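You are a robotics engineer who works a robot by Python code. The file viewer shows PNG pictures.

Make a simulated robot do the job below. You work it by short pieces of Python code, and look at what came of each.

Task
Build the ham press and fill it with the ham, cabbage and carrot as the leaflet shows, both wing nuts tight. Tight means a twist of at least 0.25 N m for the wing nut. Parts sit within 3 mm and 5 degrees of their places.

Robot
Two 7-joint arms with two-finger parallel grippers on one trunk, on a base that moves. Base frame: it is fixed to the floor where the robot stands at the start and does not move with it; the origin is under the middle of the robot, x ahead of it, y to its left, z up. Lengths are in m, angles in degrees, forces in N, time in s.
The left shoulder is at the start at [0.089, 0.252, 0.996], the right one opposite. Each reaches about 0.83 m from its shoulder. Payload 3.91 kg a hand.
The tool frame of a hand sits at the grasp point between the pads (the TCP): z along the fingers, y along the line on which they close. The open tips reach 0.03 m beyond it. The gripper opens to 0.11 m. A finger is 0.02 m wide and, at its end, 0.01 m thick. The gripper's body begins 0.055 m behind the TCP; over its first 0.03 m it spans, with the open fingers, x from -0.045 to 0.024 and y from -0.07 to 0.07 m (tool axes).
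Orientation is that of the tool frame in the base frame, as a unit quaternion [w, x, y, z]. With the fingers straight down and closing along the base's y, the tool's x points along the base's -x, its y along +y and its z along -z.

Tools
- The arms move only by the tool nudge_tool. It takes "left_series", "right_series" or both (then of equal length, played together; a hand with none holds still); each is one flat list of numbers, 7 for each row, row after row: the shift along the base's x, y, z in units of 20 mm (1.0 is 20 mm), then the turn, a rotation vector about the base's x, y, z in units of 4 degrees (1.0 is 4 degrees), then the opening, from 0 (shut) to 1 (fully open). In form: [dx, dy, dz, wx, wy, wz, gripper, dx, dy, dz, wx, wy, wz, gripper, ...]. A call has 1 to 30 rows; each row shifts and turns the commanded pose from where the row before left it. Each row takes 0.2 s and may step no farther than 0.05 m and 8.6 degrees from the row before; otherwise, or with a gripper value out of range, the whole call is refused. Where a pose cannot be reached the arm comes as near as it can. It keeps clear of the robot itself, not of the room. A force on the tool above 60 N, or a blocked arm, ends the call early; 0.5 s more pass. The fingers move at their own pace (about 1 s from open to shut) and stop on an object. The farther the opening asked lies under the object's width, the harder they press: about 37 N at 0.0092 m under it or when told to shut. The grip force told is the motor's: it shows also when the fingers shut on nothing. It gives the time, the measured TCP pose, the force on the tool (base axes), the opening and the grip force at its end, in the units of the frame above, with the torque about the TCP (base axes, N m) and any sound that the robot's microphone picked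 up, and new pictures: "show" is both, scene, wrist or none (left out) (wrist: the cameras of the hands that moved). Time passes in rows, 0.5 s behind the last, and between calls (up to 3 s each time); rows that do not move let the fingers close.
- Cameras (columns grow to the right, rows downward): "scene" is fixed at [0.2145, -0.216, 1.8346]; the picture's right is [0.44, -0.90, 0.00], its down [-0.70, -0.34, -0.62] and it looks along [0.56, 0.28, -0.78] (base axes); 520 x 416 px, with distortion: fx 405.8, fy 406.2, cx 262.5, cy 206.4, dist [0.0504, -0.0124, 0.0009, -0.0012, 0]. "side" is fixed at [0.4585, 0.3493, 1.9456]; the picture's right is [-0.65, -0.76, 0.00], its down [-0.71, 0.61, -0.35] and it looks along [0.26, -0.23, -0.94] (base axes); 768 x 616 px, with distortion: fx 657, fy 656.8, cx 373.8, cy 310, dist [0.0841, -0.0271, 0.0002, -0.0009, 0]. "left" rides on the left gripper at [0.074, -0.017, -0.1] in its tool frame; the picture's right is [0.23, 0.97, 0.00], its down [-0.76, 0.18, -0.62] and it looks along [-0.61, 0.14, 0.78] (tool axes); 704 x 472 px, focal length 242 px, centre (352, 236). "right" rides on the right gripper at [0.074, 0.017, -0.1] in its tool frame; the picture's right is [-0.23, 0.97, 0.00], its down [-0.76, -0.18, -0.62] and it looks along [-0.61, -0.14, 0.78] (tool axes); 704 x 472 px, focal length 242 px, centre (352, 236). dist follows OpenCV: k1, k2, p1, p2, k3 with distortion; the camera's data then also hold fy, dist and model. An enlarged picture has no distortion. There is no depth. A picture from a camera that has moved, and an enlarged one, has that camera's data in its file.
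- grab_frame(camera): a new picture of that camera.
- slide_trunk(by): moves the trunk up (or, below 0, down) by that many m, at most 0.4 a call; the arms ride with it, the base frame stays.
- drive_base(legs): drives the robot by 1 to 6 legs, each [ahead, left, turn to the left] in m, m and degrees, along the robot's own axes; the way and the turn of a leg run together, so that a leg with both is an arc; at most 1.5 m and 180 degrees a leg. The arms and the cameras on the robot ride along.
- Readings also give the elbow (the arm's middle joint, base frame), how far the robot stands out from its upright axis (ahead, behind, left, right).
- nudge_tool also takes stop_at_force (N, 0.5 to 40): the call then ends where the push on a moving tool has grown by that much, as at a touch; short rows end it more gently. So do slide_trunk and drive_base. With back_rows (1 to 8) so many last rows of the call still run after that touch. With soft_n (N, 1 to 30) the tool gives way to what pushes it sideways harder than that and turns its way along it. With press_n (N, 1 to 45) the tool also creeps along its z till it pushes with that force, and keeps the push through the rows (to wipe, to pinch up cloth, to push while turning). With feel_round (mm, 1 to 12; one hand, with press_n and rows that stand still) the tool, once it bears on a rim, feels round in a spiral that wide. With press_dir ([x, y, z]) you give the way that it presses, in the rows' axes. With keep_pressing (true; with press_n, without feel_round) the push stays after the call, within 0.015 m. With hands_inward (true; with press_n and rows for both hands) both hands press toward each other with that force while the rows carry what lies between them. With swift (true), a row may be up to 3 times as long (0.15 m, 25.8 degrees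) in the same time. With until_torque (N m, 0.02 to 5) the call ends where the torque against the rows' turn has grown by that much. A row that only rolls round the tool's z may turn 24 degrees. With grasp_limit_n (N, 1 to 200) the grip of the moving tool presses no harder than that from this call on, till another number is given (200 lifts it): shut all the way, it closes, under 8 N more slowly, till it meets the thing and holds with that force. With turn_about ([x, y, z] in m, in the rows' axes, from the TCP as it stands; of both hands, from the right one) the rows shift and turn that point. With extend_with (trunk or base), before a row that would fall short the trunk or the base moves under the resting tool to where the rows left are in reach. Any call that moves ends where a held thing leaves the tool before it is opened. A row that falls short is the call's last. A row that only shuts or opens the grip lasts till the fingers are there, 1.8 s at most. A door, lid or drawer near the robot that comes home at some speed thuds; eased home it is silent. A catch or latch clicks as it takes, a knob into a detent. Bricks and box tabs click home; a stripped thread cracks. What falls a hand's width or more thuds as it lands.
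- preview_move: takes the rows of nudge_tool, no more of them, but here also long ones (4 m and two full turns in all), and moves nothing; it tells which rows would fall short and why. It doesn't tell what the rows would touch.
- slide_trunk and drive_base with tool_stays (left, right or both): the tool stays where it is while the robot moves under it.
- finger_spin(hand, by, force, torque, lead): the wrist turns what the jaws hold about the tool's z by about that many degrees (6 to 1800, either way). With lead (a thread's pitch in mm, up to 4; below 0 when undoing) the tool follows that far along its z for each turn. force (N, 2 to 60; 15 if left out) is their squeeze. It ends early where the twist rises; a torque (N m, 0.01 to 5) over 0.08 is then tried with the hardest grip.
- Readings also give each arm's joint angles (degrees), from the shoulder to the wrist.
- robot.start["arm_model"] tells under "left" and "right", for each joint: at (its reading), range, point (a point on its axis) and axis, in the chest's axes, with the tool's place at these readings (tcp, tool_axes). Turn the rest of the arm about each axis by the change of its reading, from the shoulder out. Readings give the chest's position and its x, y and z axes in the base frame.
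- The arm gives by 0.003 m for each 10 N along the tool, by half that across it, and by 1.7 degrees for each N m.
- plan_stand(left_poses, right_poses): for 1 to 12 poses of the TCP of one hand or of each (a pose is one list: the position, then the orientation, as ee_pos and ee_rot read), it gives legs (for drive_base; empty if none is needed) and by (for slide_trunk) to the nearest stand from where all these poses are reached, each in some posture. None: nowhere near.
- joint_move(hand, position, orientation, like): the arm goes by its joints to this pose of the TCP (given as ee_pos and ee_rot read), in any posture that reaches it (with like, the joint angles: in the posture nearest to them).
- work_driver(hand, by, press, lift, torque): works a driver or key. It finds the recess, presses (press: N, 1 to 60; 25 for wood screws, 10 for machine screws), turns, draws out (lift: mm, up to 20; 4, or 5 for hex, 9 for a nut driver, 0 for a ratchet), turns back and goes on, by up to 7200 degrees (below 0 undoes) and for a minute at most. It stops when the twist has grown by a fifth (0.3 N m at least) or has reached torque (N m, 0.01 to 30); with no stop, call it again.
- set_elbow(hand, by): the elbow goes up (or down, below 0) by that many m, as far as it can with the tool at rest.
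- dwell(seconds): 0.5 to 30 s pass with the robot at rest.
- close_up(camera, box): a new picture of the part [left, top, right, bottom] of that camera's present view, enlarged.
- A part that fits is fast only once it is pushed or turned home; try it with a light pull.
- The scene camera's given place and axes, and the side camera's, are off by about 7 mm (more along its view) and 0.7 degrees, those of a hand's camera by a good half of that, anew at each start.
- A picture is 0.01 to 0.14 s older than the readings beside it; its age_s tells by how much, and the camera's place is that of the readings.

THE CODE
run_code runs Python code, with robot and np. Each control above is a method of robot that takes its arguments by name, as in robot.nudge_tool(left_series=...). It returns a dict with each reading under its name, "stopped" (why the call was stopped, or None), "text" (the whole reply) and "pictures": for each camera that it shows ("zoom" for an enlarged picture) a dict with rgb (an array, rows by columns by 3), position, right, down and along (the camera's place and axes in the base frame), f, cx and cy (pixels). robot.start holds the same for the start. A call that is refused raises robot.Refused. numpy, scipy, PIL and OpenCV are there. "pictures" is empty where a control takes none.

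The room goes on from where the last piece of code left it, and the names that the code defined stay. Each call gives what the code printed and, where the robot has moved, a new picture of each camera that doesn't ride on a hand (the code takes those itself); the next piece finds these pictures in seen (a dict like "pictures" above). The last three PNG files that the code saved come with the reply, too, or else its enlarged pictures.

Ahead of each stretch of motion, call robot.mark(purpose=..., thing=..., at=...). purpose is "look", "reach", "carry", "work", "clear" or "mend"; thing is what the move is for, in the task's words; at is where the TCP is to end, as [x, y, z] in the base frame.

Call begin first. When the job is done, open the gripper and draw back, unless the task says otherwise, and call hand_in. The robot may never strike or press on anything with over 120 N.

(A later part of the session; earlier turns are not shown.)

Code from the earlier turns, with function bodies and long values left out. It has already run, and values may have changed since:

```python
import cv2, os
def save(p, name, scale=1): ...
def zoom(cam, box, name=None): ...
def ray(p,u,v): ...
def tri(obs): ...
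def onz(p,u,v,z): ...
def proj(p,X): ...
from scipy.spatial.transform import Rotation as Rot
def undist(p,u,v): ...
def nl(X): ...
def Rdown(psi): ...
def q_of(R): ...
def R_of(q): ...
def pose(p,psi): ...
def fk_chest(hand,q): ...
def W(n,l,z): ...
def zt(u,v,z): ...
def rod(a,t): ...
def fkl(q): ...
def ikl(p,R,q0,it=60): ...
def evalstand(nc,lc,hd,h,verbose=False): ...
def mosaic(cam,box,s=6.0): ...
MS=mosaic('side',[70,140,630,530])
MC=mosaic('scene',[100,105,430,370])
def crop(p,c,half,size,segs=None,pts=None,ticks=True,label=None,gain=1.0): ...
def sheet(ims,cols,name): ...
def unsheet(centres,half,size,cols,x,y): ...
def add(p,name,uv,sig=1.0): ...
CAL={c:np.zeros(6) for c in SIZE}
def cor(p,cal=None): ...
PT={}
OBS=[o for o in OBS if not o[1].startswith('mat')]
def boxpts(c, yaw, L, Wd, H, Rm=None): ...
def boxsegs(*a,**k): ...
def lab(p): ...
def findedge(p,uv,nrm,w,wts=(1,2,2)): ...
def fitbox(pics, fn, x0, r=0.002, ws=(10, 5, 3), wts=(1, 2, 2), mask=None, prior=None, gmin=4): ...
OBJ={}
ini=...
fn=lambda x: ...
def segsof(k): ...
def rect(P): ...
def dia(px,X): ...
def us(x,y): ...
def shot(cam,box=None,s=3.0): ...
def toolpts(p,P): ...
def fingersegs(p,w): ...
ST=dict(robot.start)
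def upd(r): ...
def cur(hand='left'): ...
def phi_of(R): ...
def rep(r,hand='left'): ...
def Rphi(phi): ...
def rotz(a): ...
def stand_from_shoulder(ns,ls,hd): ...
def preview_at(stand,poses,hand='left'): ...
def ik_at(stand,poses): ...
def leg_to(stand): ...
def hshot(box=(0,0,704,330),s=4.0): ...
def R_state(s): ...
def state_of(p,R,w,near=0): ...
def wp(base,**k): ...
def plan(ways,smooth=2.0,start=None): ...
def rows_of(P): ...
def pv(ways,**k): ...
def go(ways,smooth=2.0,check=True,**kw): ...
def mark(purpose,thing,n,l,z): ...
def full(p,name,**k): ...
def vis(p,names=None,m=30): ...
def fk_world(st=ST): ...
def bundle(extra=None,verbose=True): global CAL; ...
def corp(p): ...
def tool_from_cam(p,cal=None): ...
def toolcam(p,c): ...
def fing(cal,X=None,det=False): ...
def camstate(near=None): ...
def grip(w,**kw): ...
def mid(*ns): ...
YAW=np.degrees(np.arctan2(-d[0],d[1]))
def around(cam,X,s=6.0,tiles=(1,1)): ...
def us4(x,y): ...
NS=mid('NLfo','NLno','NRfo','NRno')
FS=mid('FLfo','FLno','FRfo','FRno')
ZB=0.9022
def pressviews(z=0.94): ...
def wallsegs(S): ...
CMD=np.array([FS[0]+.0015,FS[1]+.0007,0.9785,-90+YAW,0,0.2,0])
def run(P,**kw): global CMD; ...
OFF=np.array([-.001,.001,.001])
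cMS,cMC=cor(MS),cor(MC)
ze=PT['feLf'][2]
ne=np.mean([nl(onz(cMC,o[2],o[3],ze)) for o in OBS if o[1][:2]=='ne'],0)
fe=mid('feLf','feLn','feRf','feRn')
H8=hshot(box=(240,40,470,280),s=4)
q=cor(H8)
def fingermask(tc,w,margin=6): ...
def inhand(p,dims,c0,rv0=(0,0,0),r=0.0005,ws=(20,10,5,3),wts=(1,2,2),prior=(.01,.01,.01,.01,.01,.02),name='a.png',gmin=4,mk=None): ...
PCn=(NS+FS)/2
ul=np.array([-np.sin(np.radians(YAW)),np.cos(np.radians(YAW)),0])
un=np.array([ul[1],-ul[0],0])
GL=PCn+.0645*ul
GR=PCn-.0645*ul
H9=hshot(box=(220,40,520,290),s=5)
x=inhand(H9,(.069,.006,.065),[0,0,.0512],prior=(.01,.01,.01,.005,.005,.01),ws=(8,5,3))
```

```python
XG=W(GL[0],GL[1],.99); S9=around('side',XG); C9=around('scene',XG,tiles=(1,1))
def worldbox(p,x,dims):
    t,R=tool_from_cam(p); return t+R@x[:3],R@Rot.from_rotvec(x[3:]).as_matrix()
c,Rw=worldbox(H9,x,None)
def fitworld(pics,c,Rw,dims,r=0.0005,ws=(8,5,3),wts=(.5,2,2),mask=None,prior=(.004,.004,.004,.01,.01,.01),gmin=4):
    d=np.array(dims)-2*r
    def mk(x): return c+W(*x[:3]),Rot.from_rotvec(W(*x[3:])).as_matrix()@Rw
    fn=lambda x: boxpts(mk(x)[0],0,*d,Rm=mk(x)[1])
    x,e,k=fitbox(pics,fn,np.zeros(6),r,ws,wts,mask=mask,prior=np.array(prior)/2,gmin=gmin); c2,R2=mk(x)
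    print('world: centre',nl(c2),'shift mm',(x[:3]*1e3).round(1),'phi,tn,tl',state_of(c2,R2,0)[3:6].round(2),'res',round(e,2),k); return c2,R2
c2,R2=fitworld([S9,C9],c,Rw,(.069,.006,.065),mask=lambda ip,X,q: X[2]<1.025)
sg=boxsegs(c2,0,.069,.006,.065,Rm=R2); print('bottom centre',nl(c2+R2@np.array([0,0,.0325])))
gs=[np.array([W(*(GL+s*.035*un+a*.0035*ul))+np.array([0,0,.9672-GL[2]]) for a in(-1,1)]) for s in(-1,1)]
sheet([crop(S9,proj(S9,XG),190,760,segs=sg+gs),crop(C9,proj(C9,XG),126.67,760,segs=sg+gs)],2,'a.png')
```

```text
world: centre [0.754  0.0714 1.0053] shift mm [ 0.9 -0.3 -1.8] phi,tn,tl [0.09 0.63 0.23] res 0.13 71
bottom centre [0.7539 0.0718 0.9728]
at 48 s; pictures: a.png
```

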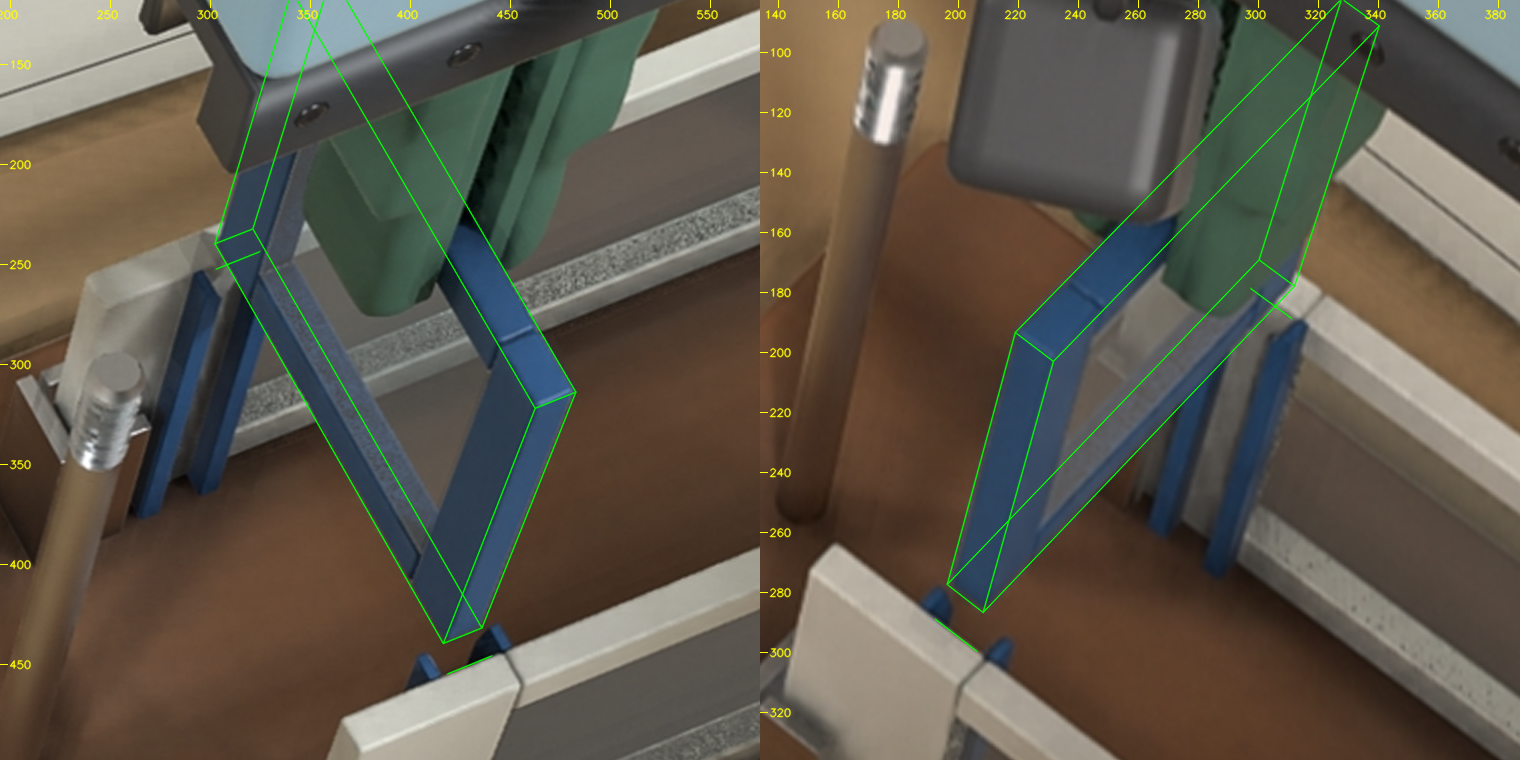

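```python
def edgefit(p,A,B,w=4,n=24,wts=(1,2,2),gmin=5):
    # offset (px) of the image edge from the projected 3D segment
    a,b=proj(p,A),proj(p,B); d=(b-a)/np.linalg.norm(b-a); nr=np.array([d[1],-d[0]]); out=[]
    for s in np.linspace(0,1,n):
        X=A+s*(B-A); q=proj(p,X)
        if w+2<q[0]<p['rgb'].shape[1]-w-2 and w+2<q[1]<p['rgb'].shape[0]-w-2:
            e,g=findedge(p,q,nr,w,wts)
            if g>gmin: out.append((s,e))
    return out
def walltop(p,S,l0,l1,z=.9672):
    # n of the wall's far top edge (silhouette), at the model's height
    A=W(*(S+.0029*un+l0*ul)); B=W(*(S+.0029*un+l1*ul)); A[2]=B[2]=z-.0001
    o=[(nl(onz(p,*e,A[2]))-S)@un-.0029 for s,e in edgefit(p,A,B,w=6)]
    return round(np.median(o)*1e3,2),round(np.std(o)*1e3,2),len(o)
S10,C10=pressviews()
for nm,S in (('near',NS),('far',FS)):
    for l0,l1 in ((.073,.084),(.02,.05),(-.05,-.02),(-.084,-.073)):
        print(nm,l0,walltop(S10,S,l0,l1),walltop(C10,S,l0,l1))
```

```text
near 0.073 (np.float64(-0.07), np.float64(0.03), 24) (np.float64(-0.04), np.float64(0.03), 24)
near 0.02 (np.float64(-0.0), np.float64(0.03), 24) (np.float64(0.01), np.float64(0.03), 24)
near -0.05 (np.float64(-0.0), np.float64(0.03), 24) (np.float64(0.1), np.float64(0.02), 24)
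near -0.084 (np.float64(-0.12), np.float64(0.01), 24) (np.float64(0.06), np.float64(0.03), 24)
far 0.073 (np.float64(0.62), np.float64(0.04), 24) (np.float64(-2.49), np.float64(0.05), 2)
far 0.02 (np.float64(-0.55), np.float64(0.7), 2) (np.float64(0.36), np.float64(0.01), 24)
far -0.05 (np.float64(0.27), np.float64(0.05), 24) (np.float64(0.34), np.float64(0.02), 24)
far -0.084 (np.float64(0.13), np.float64(0.42), 17) (np.float64(0.28), np.float64(0.03), 24)
at 48 s; pictures: 289_zoom.png, 290_zoom.png, 291_zoom.png
```

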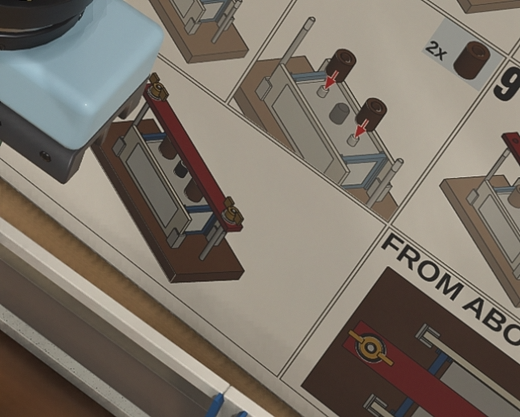

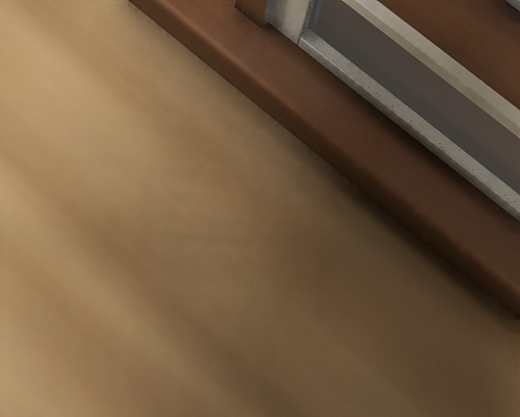

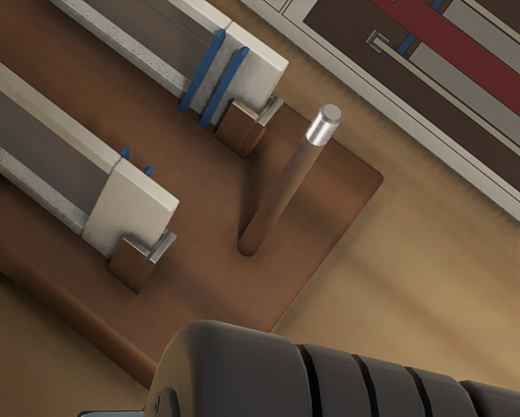

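```python
r=go([dict(dn=-.0018,dl=-.0001,dz=-.003,dtn=-.6,dtl=-.2,dphi=.1,t=2)],smooth=1.0)
S9=around('side',XG); C9=around('scene',XG)
c3_,R3=fitworld([S9,C9],c2+W(-.0016,-.0006,-.003),Rphi(YAW),(.069,.006,.065),mask=lambda ip,X,q: X[2]<1.022)
sg=boxsegs(c3_,0,.069,.006,.065,Rm=R3); print('bottom centre',nl(c3_+R3@np.array([0,0,.0325])))
sheet([crop(S9,proj(S9,XG),190,760,segs=sg+gs),crop(C9,proj(C9,XG),126.67,760,segs=sg+gs)],2,'a.png')
```

```text
t 49.3 stopped: None | nl [0.7523 0.0715 1.0543] phi 0.29 tilt [ 0.02 -0.11] F [-0.  -0.6  0. ] M [-0.03 -0.01  0.02] w 0.0049 g 36.8
   q [-40.6, 120.7, 69.4, 112.7, 103.2, -87.2, 96.9] elbow [0.757 0.381 1.251] ["left joints allow a turn about the tool's z of: [270.0, -70.0]"]
   rows 3 meas-cmd mm [-0.1  1.8  1.3] deg [-0.01  0.29 -0.02]
world: centre [0.7524 0.0708 1.0025] shift mm [ 0.  -0.   0.2] phi,tn,tl [ 0.15 -0.13  0.2 ] res 0.14 69
bottom centre [0.7523 0.0707 0.97  ]
at 49 s; pictures: scene, side, a.png
```

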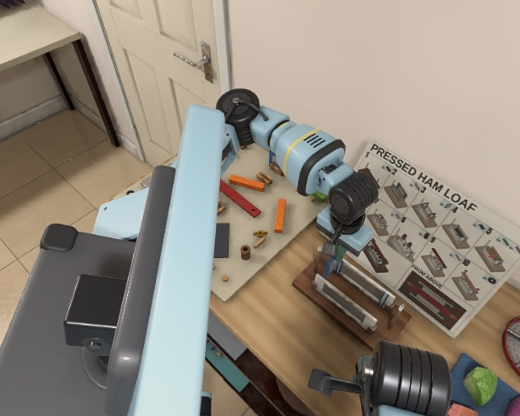

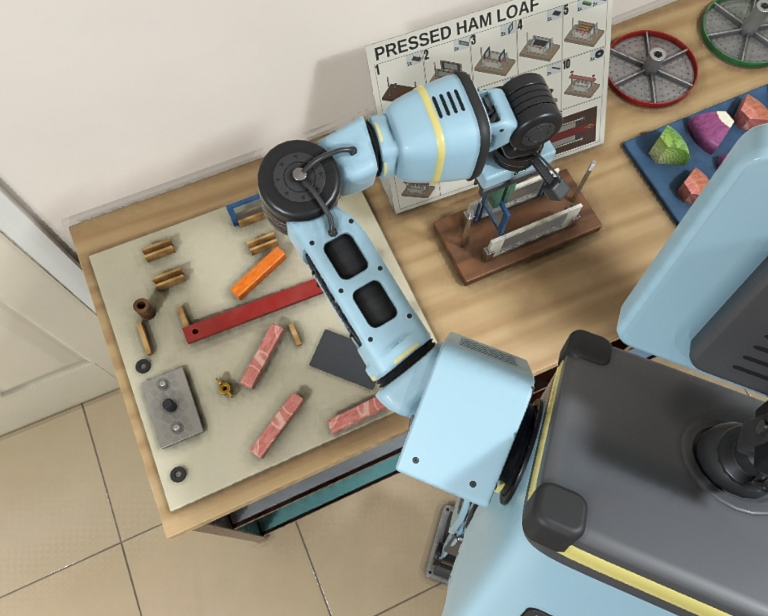

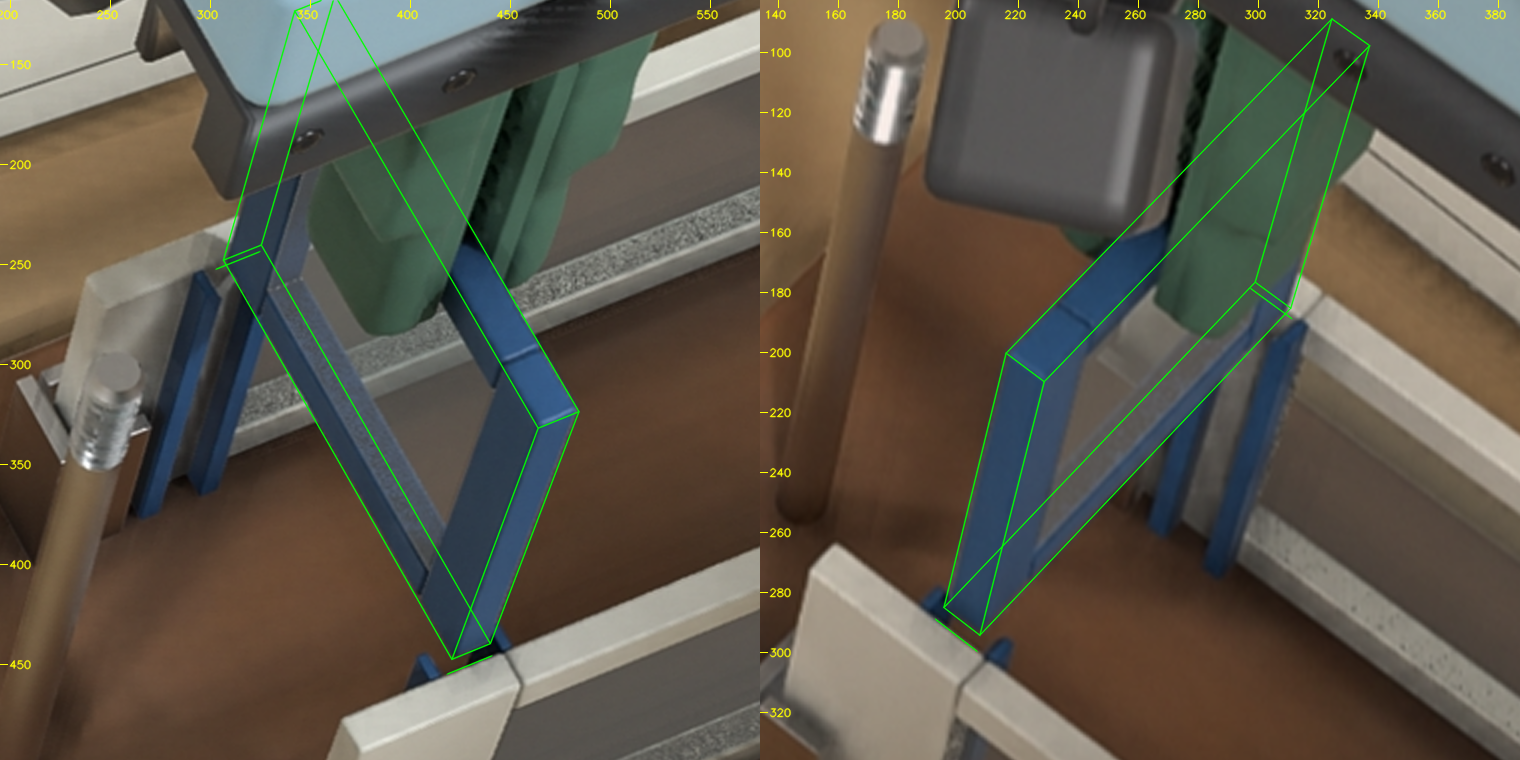

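```python
r=go([dict(dz=-.008,v=.003),dict(dz=-.0612,v=.005)],smooth=1.0,stop_at_force=7)
print(camstate())
S9=around('side',W(GL[0],GL[1],.945)); C9=around('scene',W(GL[0],GL[1],.945))
def endsegs(G): return boxsegs(W(G[0],G[1],ZB+.0325),YAW,.069,.006,.065)
sheet([crop(S9,proj(S9,W(GL[0],GL[1],.945)),190,700,segs=endsegs(GL)),crop(C9,proj(C9,W(GL[0],GL[1],.945)),126.67,700,segs=endsegs(GL))],2,'a.png')
```

```text
t 52.8 stopped: None | nl [0.7526 0.0716 0.9857] phi 0.29 tilt [ 0.02 -0.11] F [1.5 0.2 2.2] M [ 0.01 -0.01  0.03] w 0.0049 g 36.7
   q [-45.9, 120.7, 65.0, 114.4, 96.8, -79.4, 98.4] elbow [0.763 0.374 1.229] ["left joints allow a turn about the tool's z of: [270.0, -70.0]"]
   rows 16 meas-cmd mm [0.2 2.  1.9] deg [-0.01  0.29 -0.02]
[ 0.7515  0.0719  0.9862  0.2974 -0.0703  0.0027  0.    ]
at 53 s; pictures: scene, side, a.png
```

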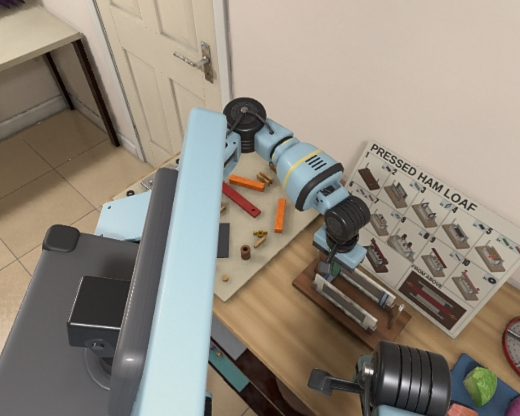

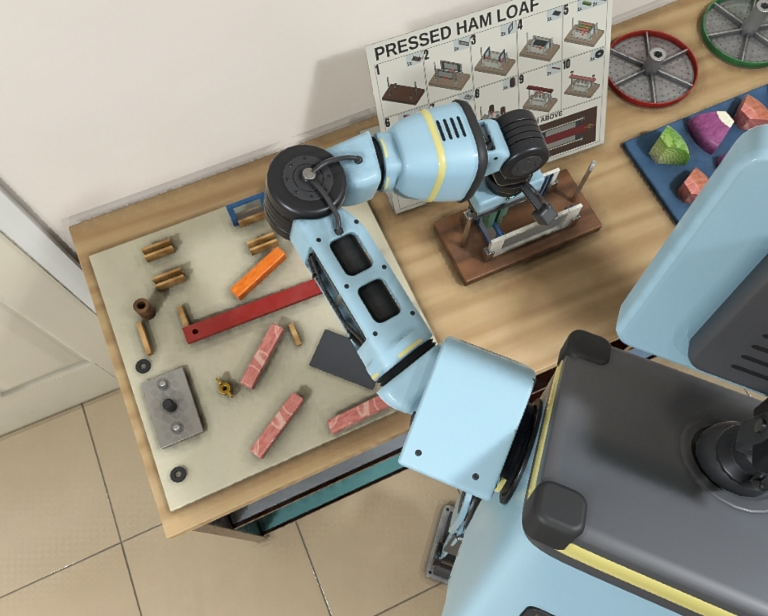

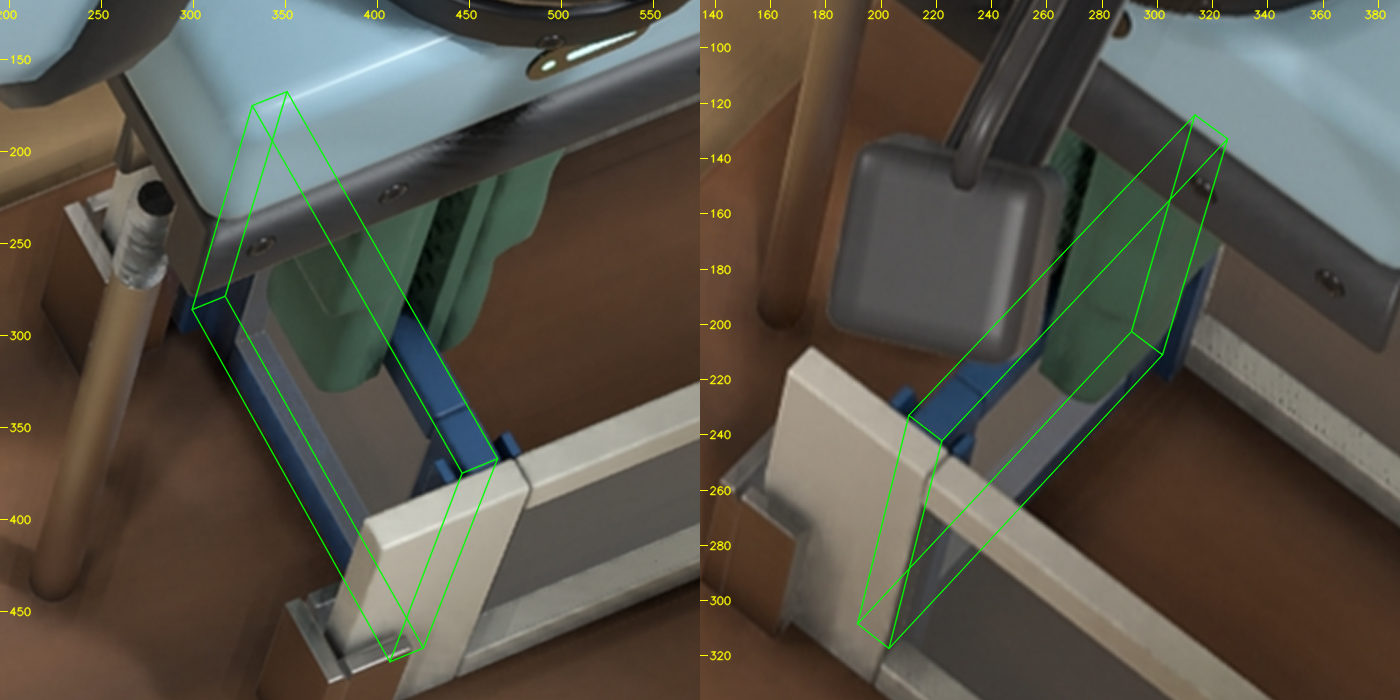

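```python
mark('clear','end wall',GL[0],GL[1],1.07)
r=run(plan([dict(w=.018,t=1)],smooth=1.0))
mark('reach','end wall',fe[0],fe[1],fe[2]+.018)
r=go([dict(z=1.06,v=.035),dict(n=.765,l=.10,z=1.09,phi=-10),dict(n=.84,l=.29,z=1.08,phi=-55,tn=.2,tl=.2),dict(n=fe[0]-.003,l=fe[1]-.01,z=1.035,w=.022,phi=-90+YAW),dict(n=fe[0]+.0013,l=fe[1]-.0015,z=1.005,v=.02),dict(z=fe[2]+.017,v=.013)])
H11=hshot(box=(240,40,470,280),s=4); x=inhand(H11,(.069,.006,.065),[0,.0,.0512],prior=(.01,.01,.01,.005,.005,.01))
```

```text
t 53.8 stopped: None | nl [0.7513 0.0719 0.9855] phi 0.29 tilt [0. 0.] F [ 0.1  0.7 -0.6] M [-0.03  0.01 -0.01] w 0.0176 g 0.0
   q [-46.0, 120.7, 64.9, 114.4, 96.8, -79.4, 98.4] elbow [0.763 0.375 1.23 ] ["left joints allow a turn about the tool's z of: [270.0, -70.0]"]
   rows 2 meas-cmd mm [-1.   2.2  1.7] deg [-0.01  0.4   0.  ]
t 58.1 stopped: None | nl [0.9579 0.4357 0.9743] phi -89.63 tilt [-0.14 -0.18] F [-0.8 -0.  -0.1] M [-0.    0.01 -0.01] w 0.0212 g 0.1
   q [-33.4, 82.7, 58.8, 78.6, 85.6, -91.9, -61.4] elbow [0.673 0.559 1.158] ["left joints allow a turn about the tool's z of: [110.0, -230.0]"]
   rows 20 meas-cmd mm [-1.9  1.5  1.9] deg [ 0.17 -0.38 -0.06]
in tool: centre mm [ 0.  -0.7 50. ] rot deg [-0.18  0.03 -0.02] res 0.18 68
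at 58 s; pictures: scene, side, a.png
```

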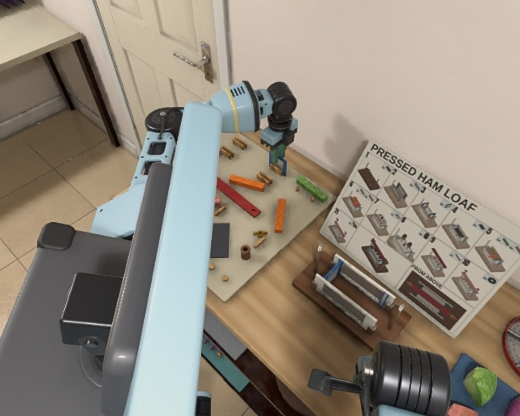

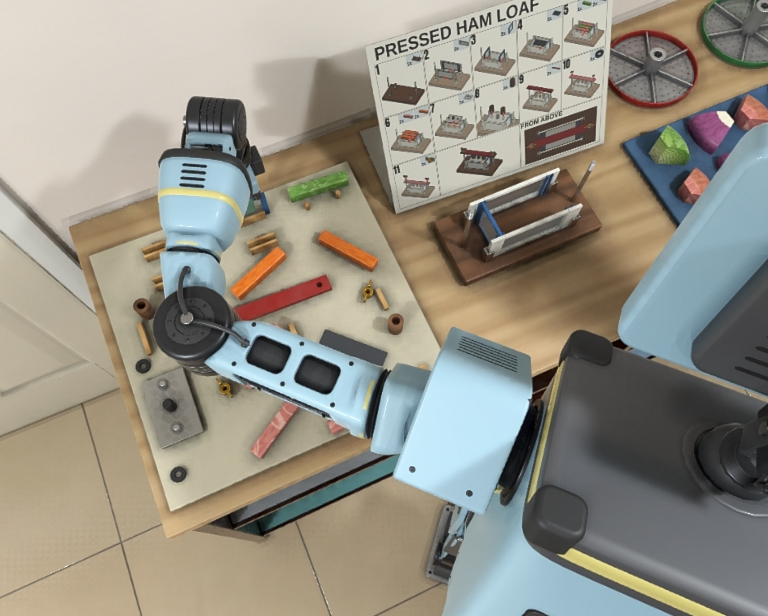

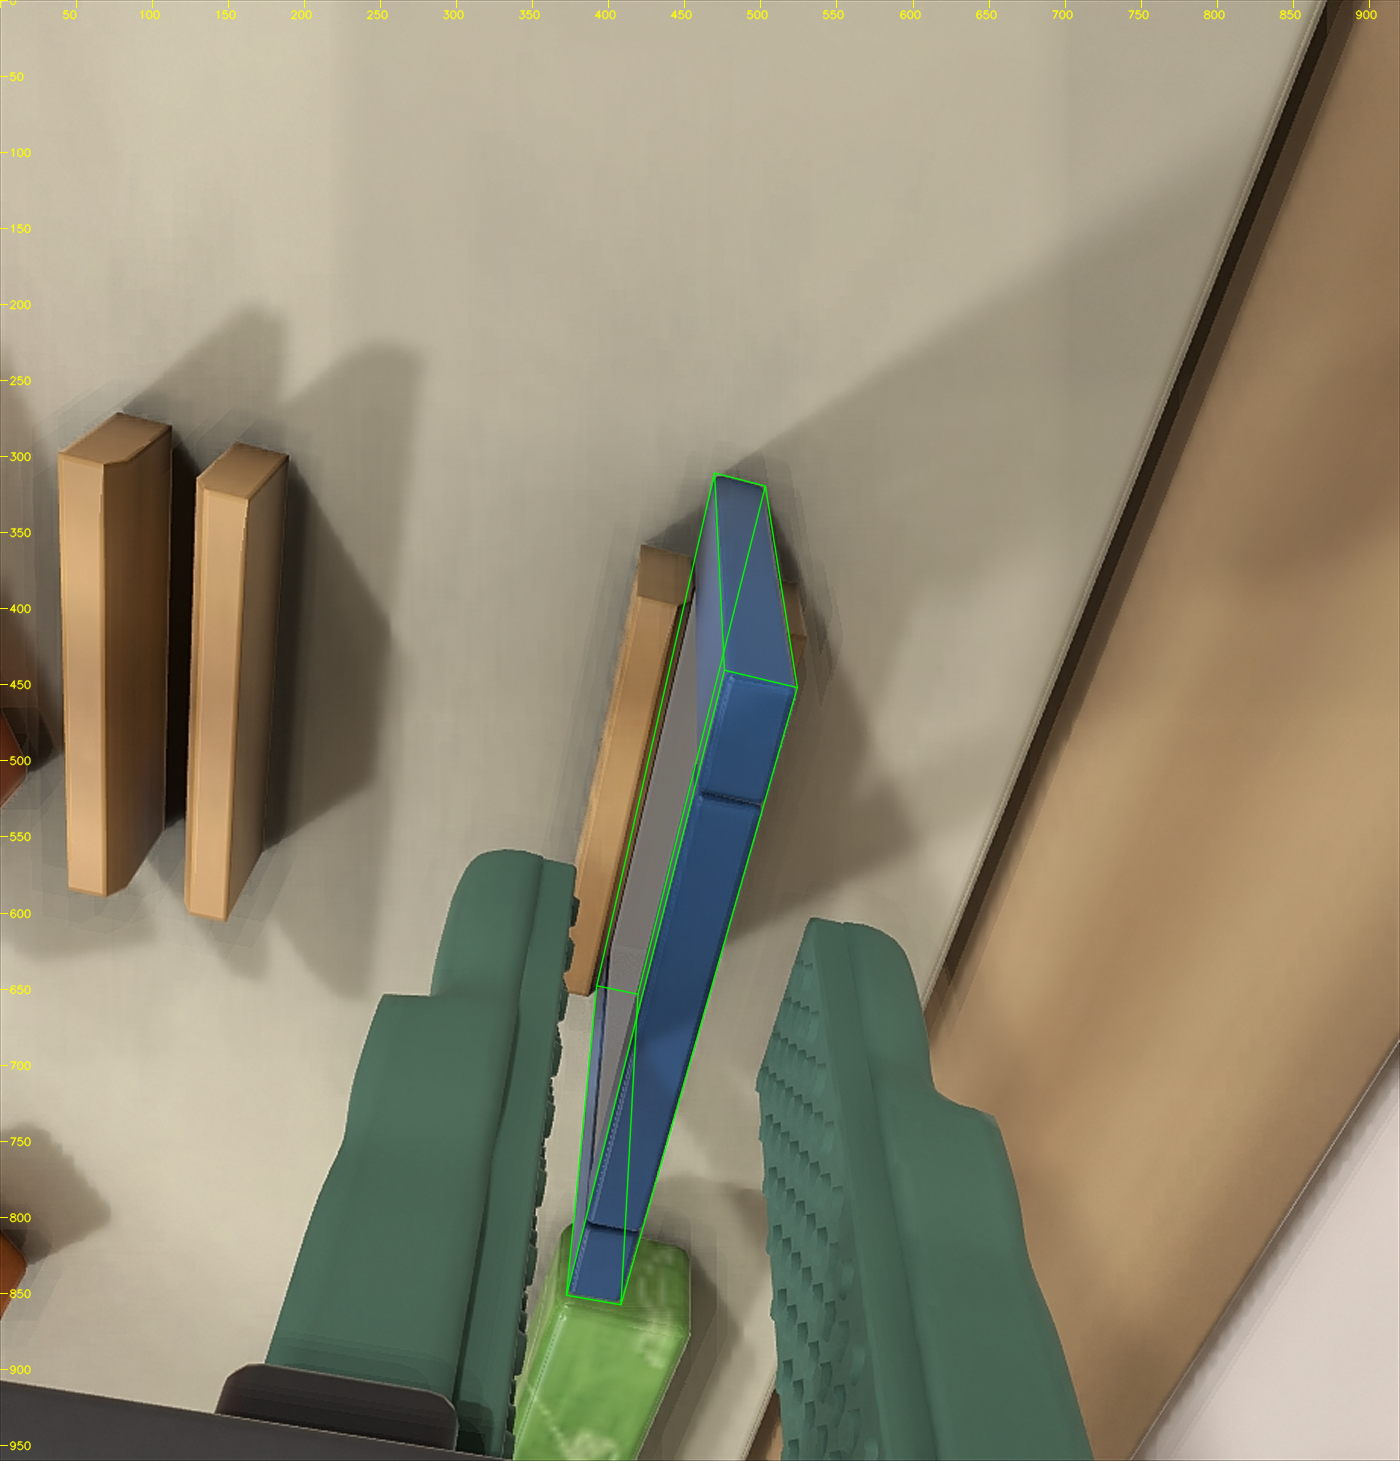

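```python
r=grip(0)
assert 0.003<ST['left_gripper_width']<0.007
mark('carry','end wall',GR[0],GR[1],.986)
r=go([dict(z=1.02,v=.024),dict(n=.935,l=.42,z=1.06,phi=-85),dict(n=.79,l=.2,z=1.13,phi=-40),dict(n=GR[0]+.002,l=GR[1]+.02,z=1.125,phi=.3,tn=-.4,tl=0),dict(n=GR[0]+.0003,l=GR[1]-.001,z=1.085,v=.028),dict(z=1.0545,v=.015)])
XG=W(GR[0],GR[1],.99); S9=around('side',XG); C9=around('scene',XG)
cs_=camstate(); print(cs_)
c3_,R3=fitworld([S9,C9],W(*cs_[:3])+np.array([0,0,-.0512]),R_state(cs_),(.069,.006,.065),mask=lambda ip,X,q: X[2]<1.022,ws=(10,6,4,3))
sg=boxsegs(c3_,0,.069,.006,.065,Rm=R3); print('bottom centre',nl(c3_+R3@np.array([0,0,.0325])),GR)
gs=[np.array([W(*(GR+s*.035*un+a*.0035*ul))+np.array([0,0,.9672-GL[2]]) for a in(-1,1)]) for s in(-1,1)]
sheet([crop(S9,proj(S9,XG),190,760,segs=sg+gs),crop(C9,proj(C9,XG),126.67,760,segs=sg+gs)],2,'a.png')
```

```text
t 58.7 stopped: None | nl [0.9579 0.4357 0.9745] phi -89.63 tilt [-0.14 -0.18] F [ 0.1 -1.2 -0.7] M [ 0.02 -0.03 -0.02] w 0.0046 g 36.7
   q [-33.4, 82.7, 58.8, 78.6, 85.6, -91.9, -61.4] elbow [0.673 0.559 1.158] ["left joints allow a turn about the tool's z of: [110.0, -230.0]"]
   rows 1 meas-cmd mm [-1.9  1.5  2.1] deg [ 0.17 -0.38 -0.06]
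t 63.3 stopped: None | nl [ 0.7522 -0.057   1.0557] phi 0.18 tilt [ 0.24 -0.08] F [ 0.3  1.3 -0.3] M [ 0.   -0.01  0.  ] w 0.0046 g 36.9
   q [-44.5, 143.4, 69.5, 90.2, 107.8, -83.6, 95.5] elbow [0.75  0.249 1.271] ["left joints allow a turn about the tool's z of: [270.0, -80.0]"]
   rows 21 meas-cmd mm [-0.7  2.2  1.2] deg [-0.12  0.32 -0.24]
[ 0.7514 -0.0577  1.0561  0.1838  0.0283 -0.1387  0.    ]
world: centre [ 0.7521 -0.0585  1.005 ] shift mm [ 0.7 -0.8  0.1] phi,tn,tl [-0.08 -0.02  0.02] res 0.25 72
bottom centre [ 0.7521 -0.0585  0.9725] [ 0.7526 -0.0582  0.9339]
at 63 s; pictures: scene, side, a.png
```

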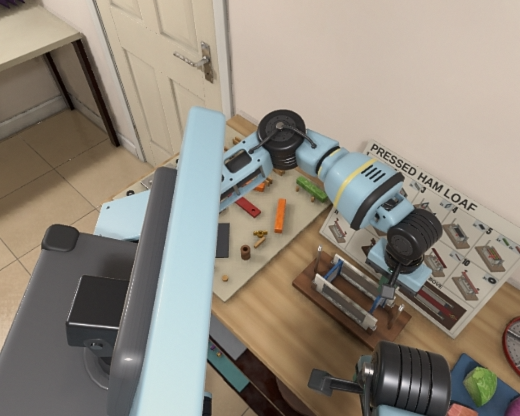

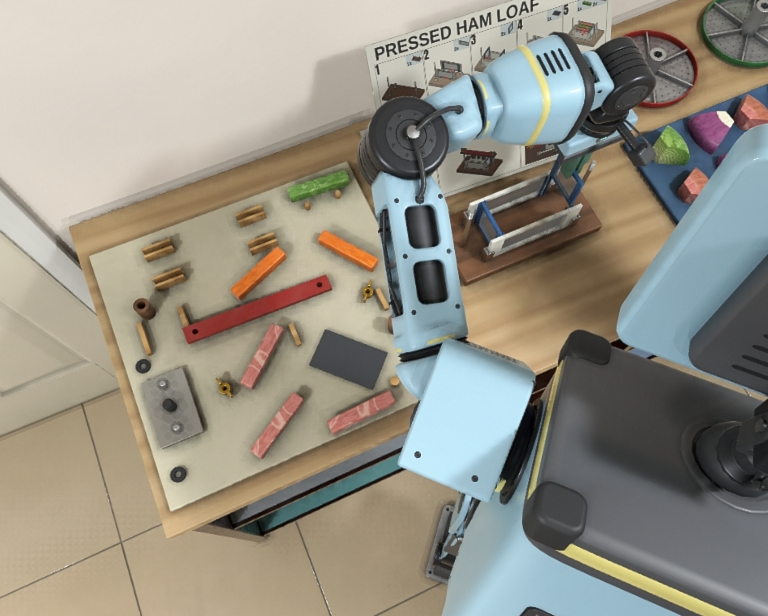

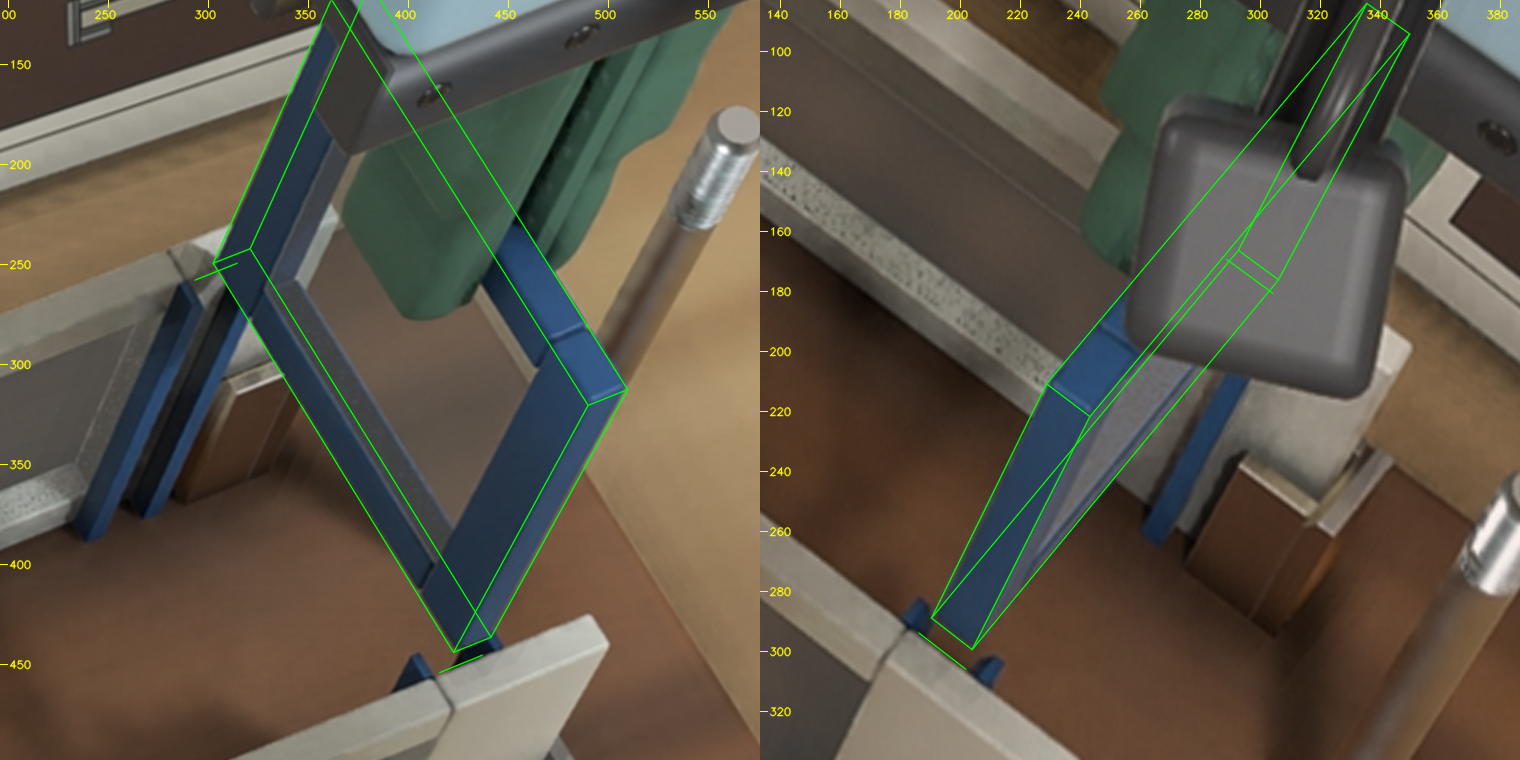

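```python
r=go([dict(dn=.00065,dl=.0003,dphi=.25,dz=-.002,t=1.5),dict(dz=-.008,v=.003),dict(dz=-.0615,v=.005)],smooth=1.0,stop_at_force=7)
print(camstate())
S9=around('side',W(GR[0],GR[1],.945)); C9=around('scene',W(GR[0],GR[1],.945))
sheet([crop(S9,proj(S9,W(GR[0],GR[1],.945)),190,700,segs=endsegs(GR)),crop(C9,proj(C9,W(GR[0],GR[1],.945)),126.67,700,segs=endsegs(GR))],2,'a.png')
```

```text
t 67.1 stopped: None | nl [ 0.7519 -0.0574  0.9854] phi 0.76 tilt [0. 0.] F [0.5 0.9 2.3] M [ 0.05  0.01 -0.01] w 0.0046 g 37.1
   q [-51.7, 143.2, 67.9, 91.6, 102.0, -77.2, 97.7] elbow [0.761 0.242 1.238] ["left joints allow a turn about the tool's z of: [270.0, -70.0]"]
   rows 18 meas-cmd mm [-1.7  1.5  2.4] deg [0.21 0.4  0.  ]
[ 0.7527 -0.0585  0.9851  0.6915  0.0252 -0.1713  0.    ]
at 67 s; pictures: scene, side, a.png
```

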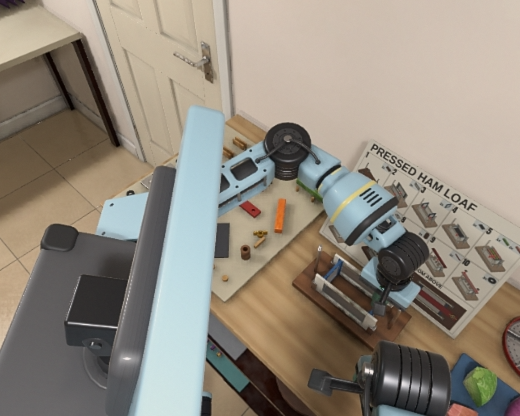

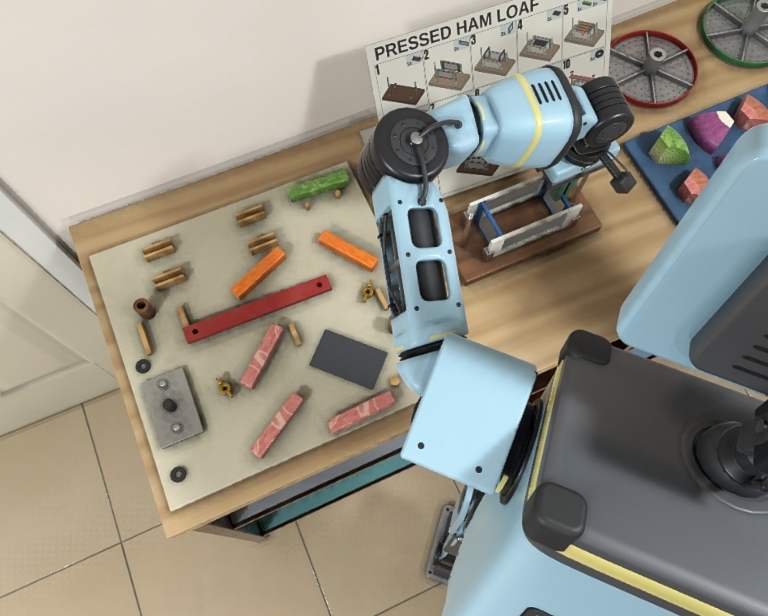

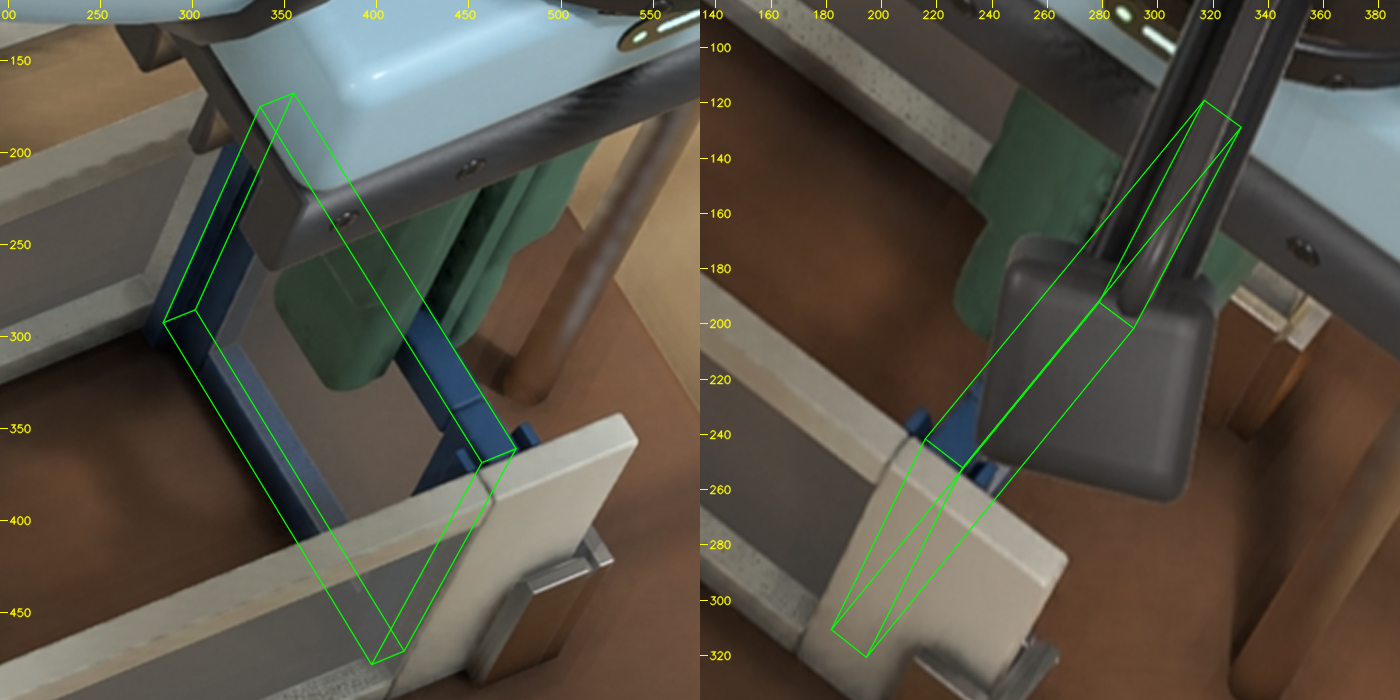

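```python
SCn=dict(seen['scene']); SCn['cam']='scene'; SDn=dict(seen['side']); SDn['cam']='side'
X,e=tri([(cor(SCn),*undist(SCn,222,112)),(cor(SDn),*undist(SDn,748,128))]); x,y,h=ST['robot x, y, heading']; print(nl(X),e,rotz(-h)@(X-np.array([x,y,0])))
cMS,cMC=cor(MS),cor(MC)
ZTRAY=PT['w2'][2]-0.0038; print('tray z',ZTRAY)
for k in ini:
    r=0.002; o=OBJ[k]
    fn=lambda x: boxpts(W(x[0],x[1],ZTRAY+x[5]/2),x[2]*100,x[3]-2*r,x[4]-2*r,x[5]-2*r)
    mask=(lambda ip,X,q: not(ip==1 and nl(X)[1]<0.40)) if k=='ham3' else None
    x,e,m=fitbox([cMS,cMC],fn,[o[0]+.0065,o[1]-.0045,o[2],.112,.0216,.021],r,ws=(8,4,3),wts=(0.3,2,2),mask=mask); OBJ[k]=x; print(k,x,round(e,2),m)
MAT=rect([onz(cMS,*uv,PT['matF'][2]) for uv in [(1513.3,1131.5),(1890,1274),(1801,1496),(1417,1346)]]); print('mat',MAT)
for n in ['pinF','pinN','sp1','barL','barR','w1','w2','nut1','nut2','rodL','rodR']: print(n,nl(PT[n]))
for ns,ls,hd in [(.375,.14,-25),(.375,.14,-45),(.375,.14,-60)]:
    st=stand_from_shoulder(ns,ls,hd); print('--',hd,nl(st[0]))
    pb=[(.746,.075,1.05,0),(.675,.41,1.0,-135),(.675,.41,.92,-135),(.746,.05,1.07,-90),(.703,.508,.93,-48),(.586,.526,.93,-58),(.552,.396,.93,-87),(.552,.396,1.03,-87),(.966,.303,.93,-94),(.966,.303,1.0,-94),(.72,.01,1.07,-90),(.746,.01,.955,-90)]
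    print(preview_at(st,pb))
```

```text
[0.4929 0.1216 1.5611] [np.float64(0.00019996848508894123), np.float64(0.000199968485089048)] [0.2333 0.154  1.5611]
tray z 0.8898137378177078
ham1 [ 0.7038  0.5076 -0.4806  0.1118  0.0214  0.0214] 0.23 84
ham2 [ 0.5865  0.5251 -0.5806  0.1119  0.0214  0.0215] 0.16 85
ham3 [ 0.552   0.3957 -0.8734  0.112   0.0216  0.0213] 0.14 66
car1 [ 0.8472  0.4618 -0.665   0.1115  0.0212  0.0212] 0.17 84
car2 [ 0.8244  0.304  -1.444   0.1112  0.0211  0.022 ] 0.09 86
cab [ 0.9664  0.3023 -0.9371  0.1116  0.0211  0.0214] 0.19 84
mat (array([0.6445, 0.3791, 0.8941]), np.float64(0.11393154204669553), np.float64(0.06755794036769266), np.float64(-135.40100783643797), np.float64(134.77761234070664))
pinF [0.7217 0.6686 0.9136]
pinN [0.6457 0.6693 0.9138]
sp1 [0.8578 0.6583 0.9256]
barL [0.785  0.5937 0.9115]
barR [0.7856 0.3739 0.9006]
w1 [0.7697 0.6925 0.8935]
w2 [0.5798 0.6924 0.8936]
nut1 [0.6778 0.5826 0.9019]
nut2 [0.7405 0.3028 0.902 ]
rodL [0.752  0.1162 1.0249]
rodR [ 0.7528 -0.1037  1.025 ]
-- -25 [ 0.2216 -0.0671  0.    ]
every row is in reach
-- -45 [ 0.16   -0.0021  0.    ]
every row is in reach
-- -60 [0.1306 0.0584 0.    ]
every row is in reach
at 67 s; pictures: scene, side
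```

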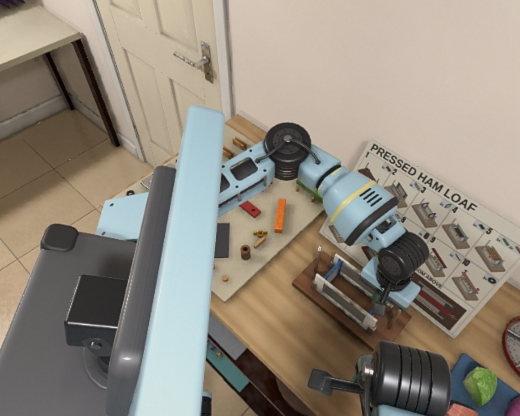

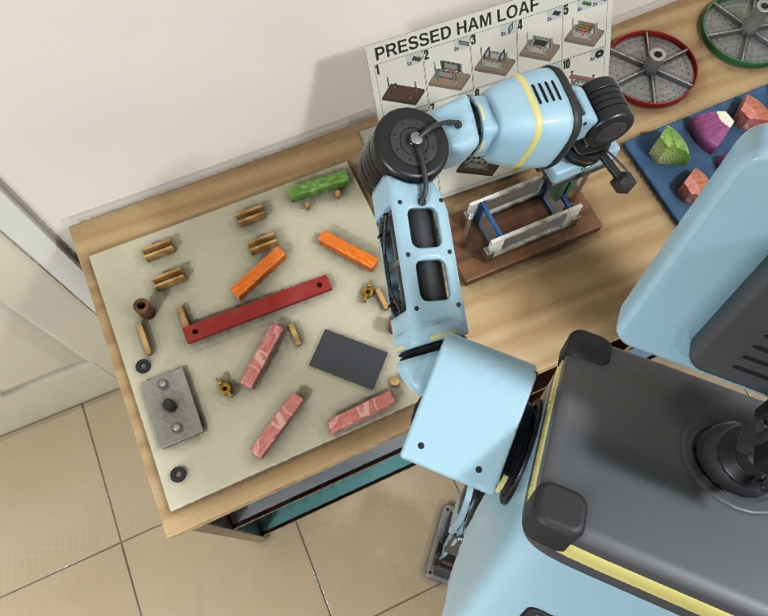

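```python
for n,uv in dict(batten_a=(1308,1108),batten_b=(1358,1228),peg1=(1930,1442),peg2=(2096,1372),bat2a=(1830,893),bat2b=(1883,1003)).items(): print(n,nl(onz(cMS,*uv,.899)))
mark('clear','end wall',GR[0],GR[1],1.08)
r=go([dict(w=.018,t=1.5),dict(z=1.08,v=.035)],smooth=1.0)
SB=stand_from_shoulder(.375,.14,-62)
mark('reach','mat',.673,.407,.92)
lg=leg_to(SB); print(lg)
r=upd(robot.drive_base(legs=[lg],tool_stays='left')); rep(r); print(ST['robot x, y, heading'],SB); print(camstate())
```

```text
batten_a [0.7367 0.4456 0.899 ]
batten_b [0.6981 0.4456 0.899 ]
peg1 [0.5786 0.3254 0.899 ]
peg2 [0.5782 0.2756 0.899 ]
bat2a [0.7375 0.285  0.899 ]
bat2b [0.7006 0.2849 0.899 ]
t 68.8 stopped: None | nl [ 0.7516 -0.0566  1.0822] phi 0.52 tilt [ 0.02 -0.11] F [ 0.4  0.2 -0.8] M [ 0.05 -0.   -0.01] w 0.0175 g 0.0
   q [-43.8, 143.3, 71.8, 89.1, 108.5, -86.7, 95.4] elbow [0.747 0.251 1.279] ["left joints allow a turn about the tool's z of: [270.0, -80.0]"]
   rows 6 meas-cmd mm [-1.9  2.4  2.2] deg [-0.03  0.29 -0.02]
[0.039366463660968055, -0.1429627907642447, -16.0]
t 72.6 stopped: None | nl [ 0.7533 -0.0563  1.0817] phi 0.41 tilt [ 0.3  -0.42] F [0.3 0.5 0. ] M [ 0.01  0.01 -0.02] w 0.0175 g 0.0
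   q [-29.2, 96.6, 65.5, 106.0, 97.5, -101.2, 85.0] elbow [0.694 0.241 1.208] []
[0.1451, 0.0275, -78.9] (array([0.1419, 0.0261, 0.    ]), -79.2)
[ 0.7531 -0.0575  1.0836  0.4995 -0.4125 -0.2005  0.018 ]
at 73 s; pictures: scene, side
```

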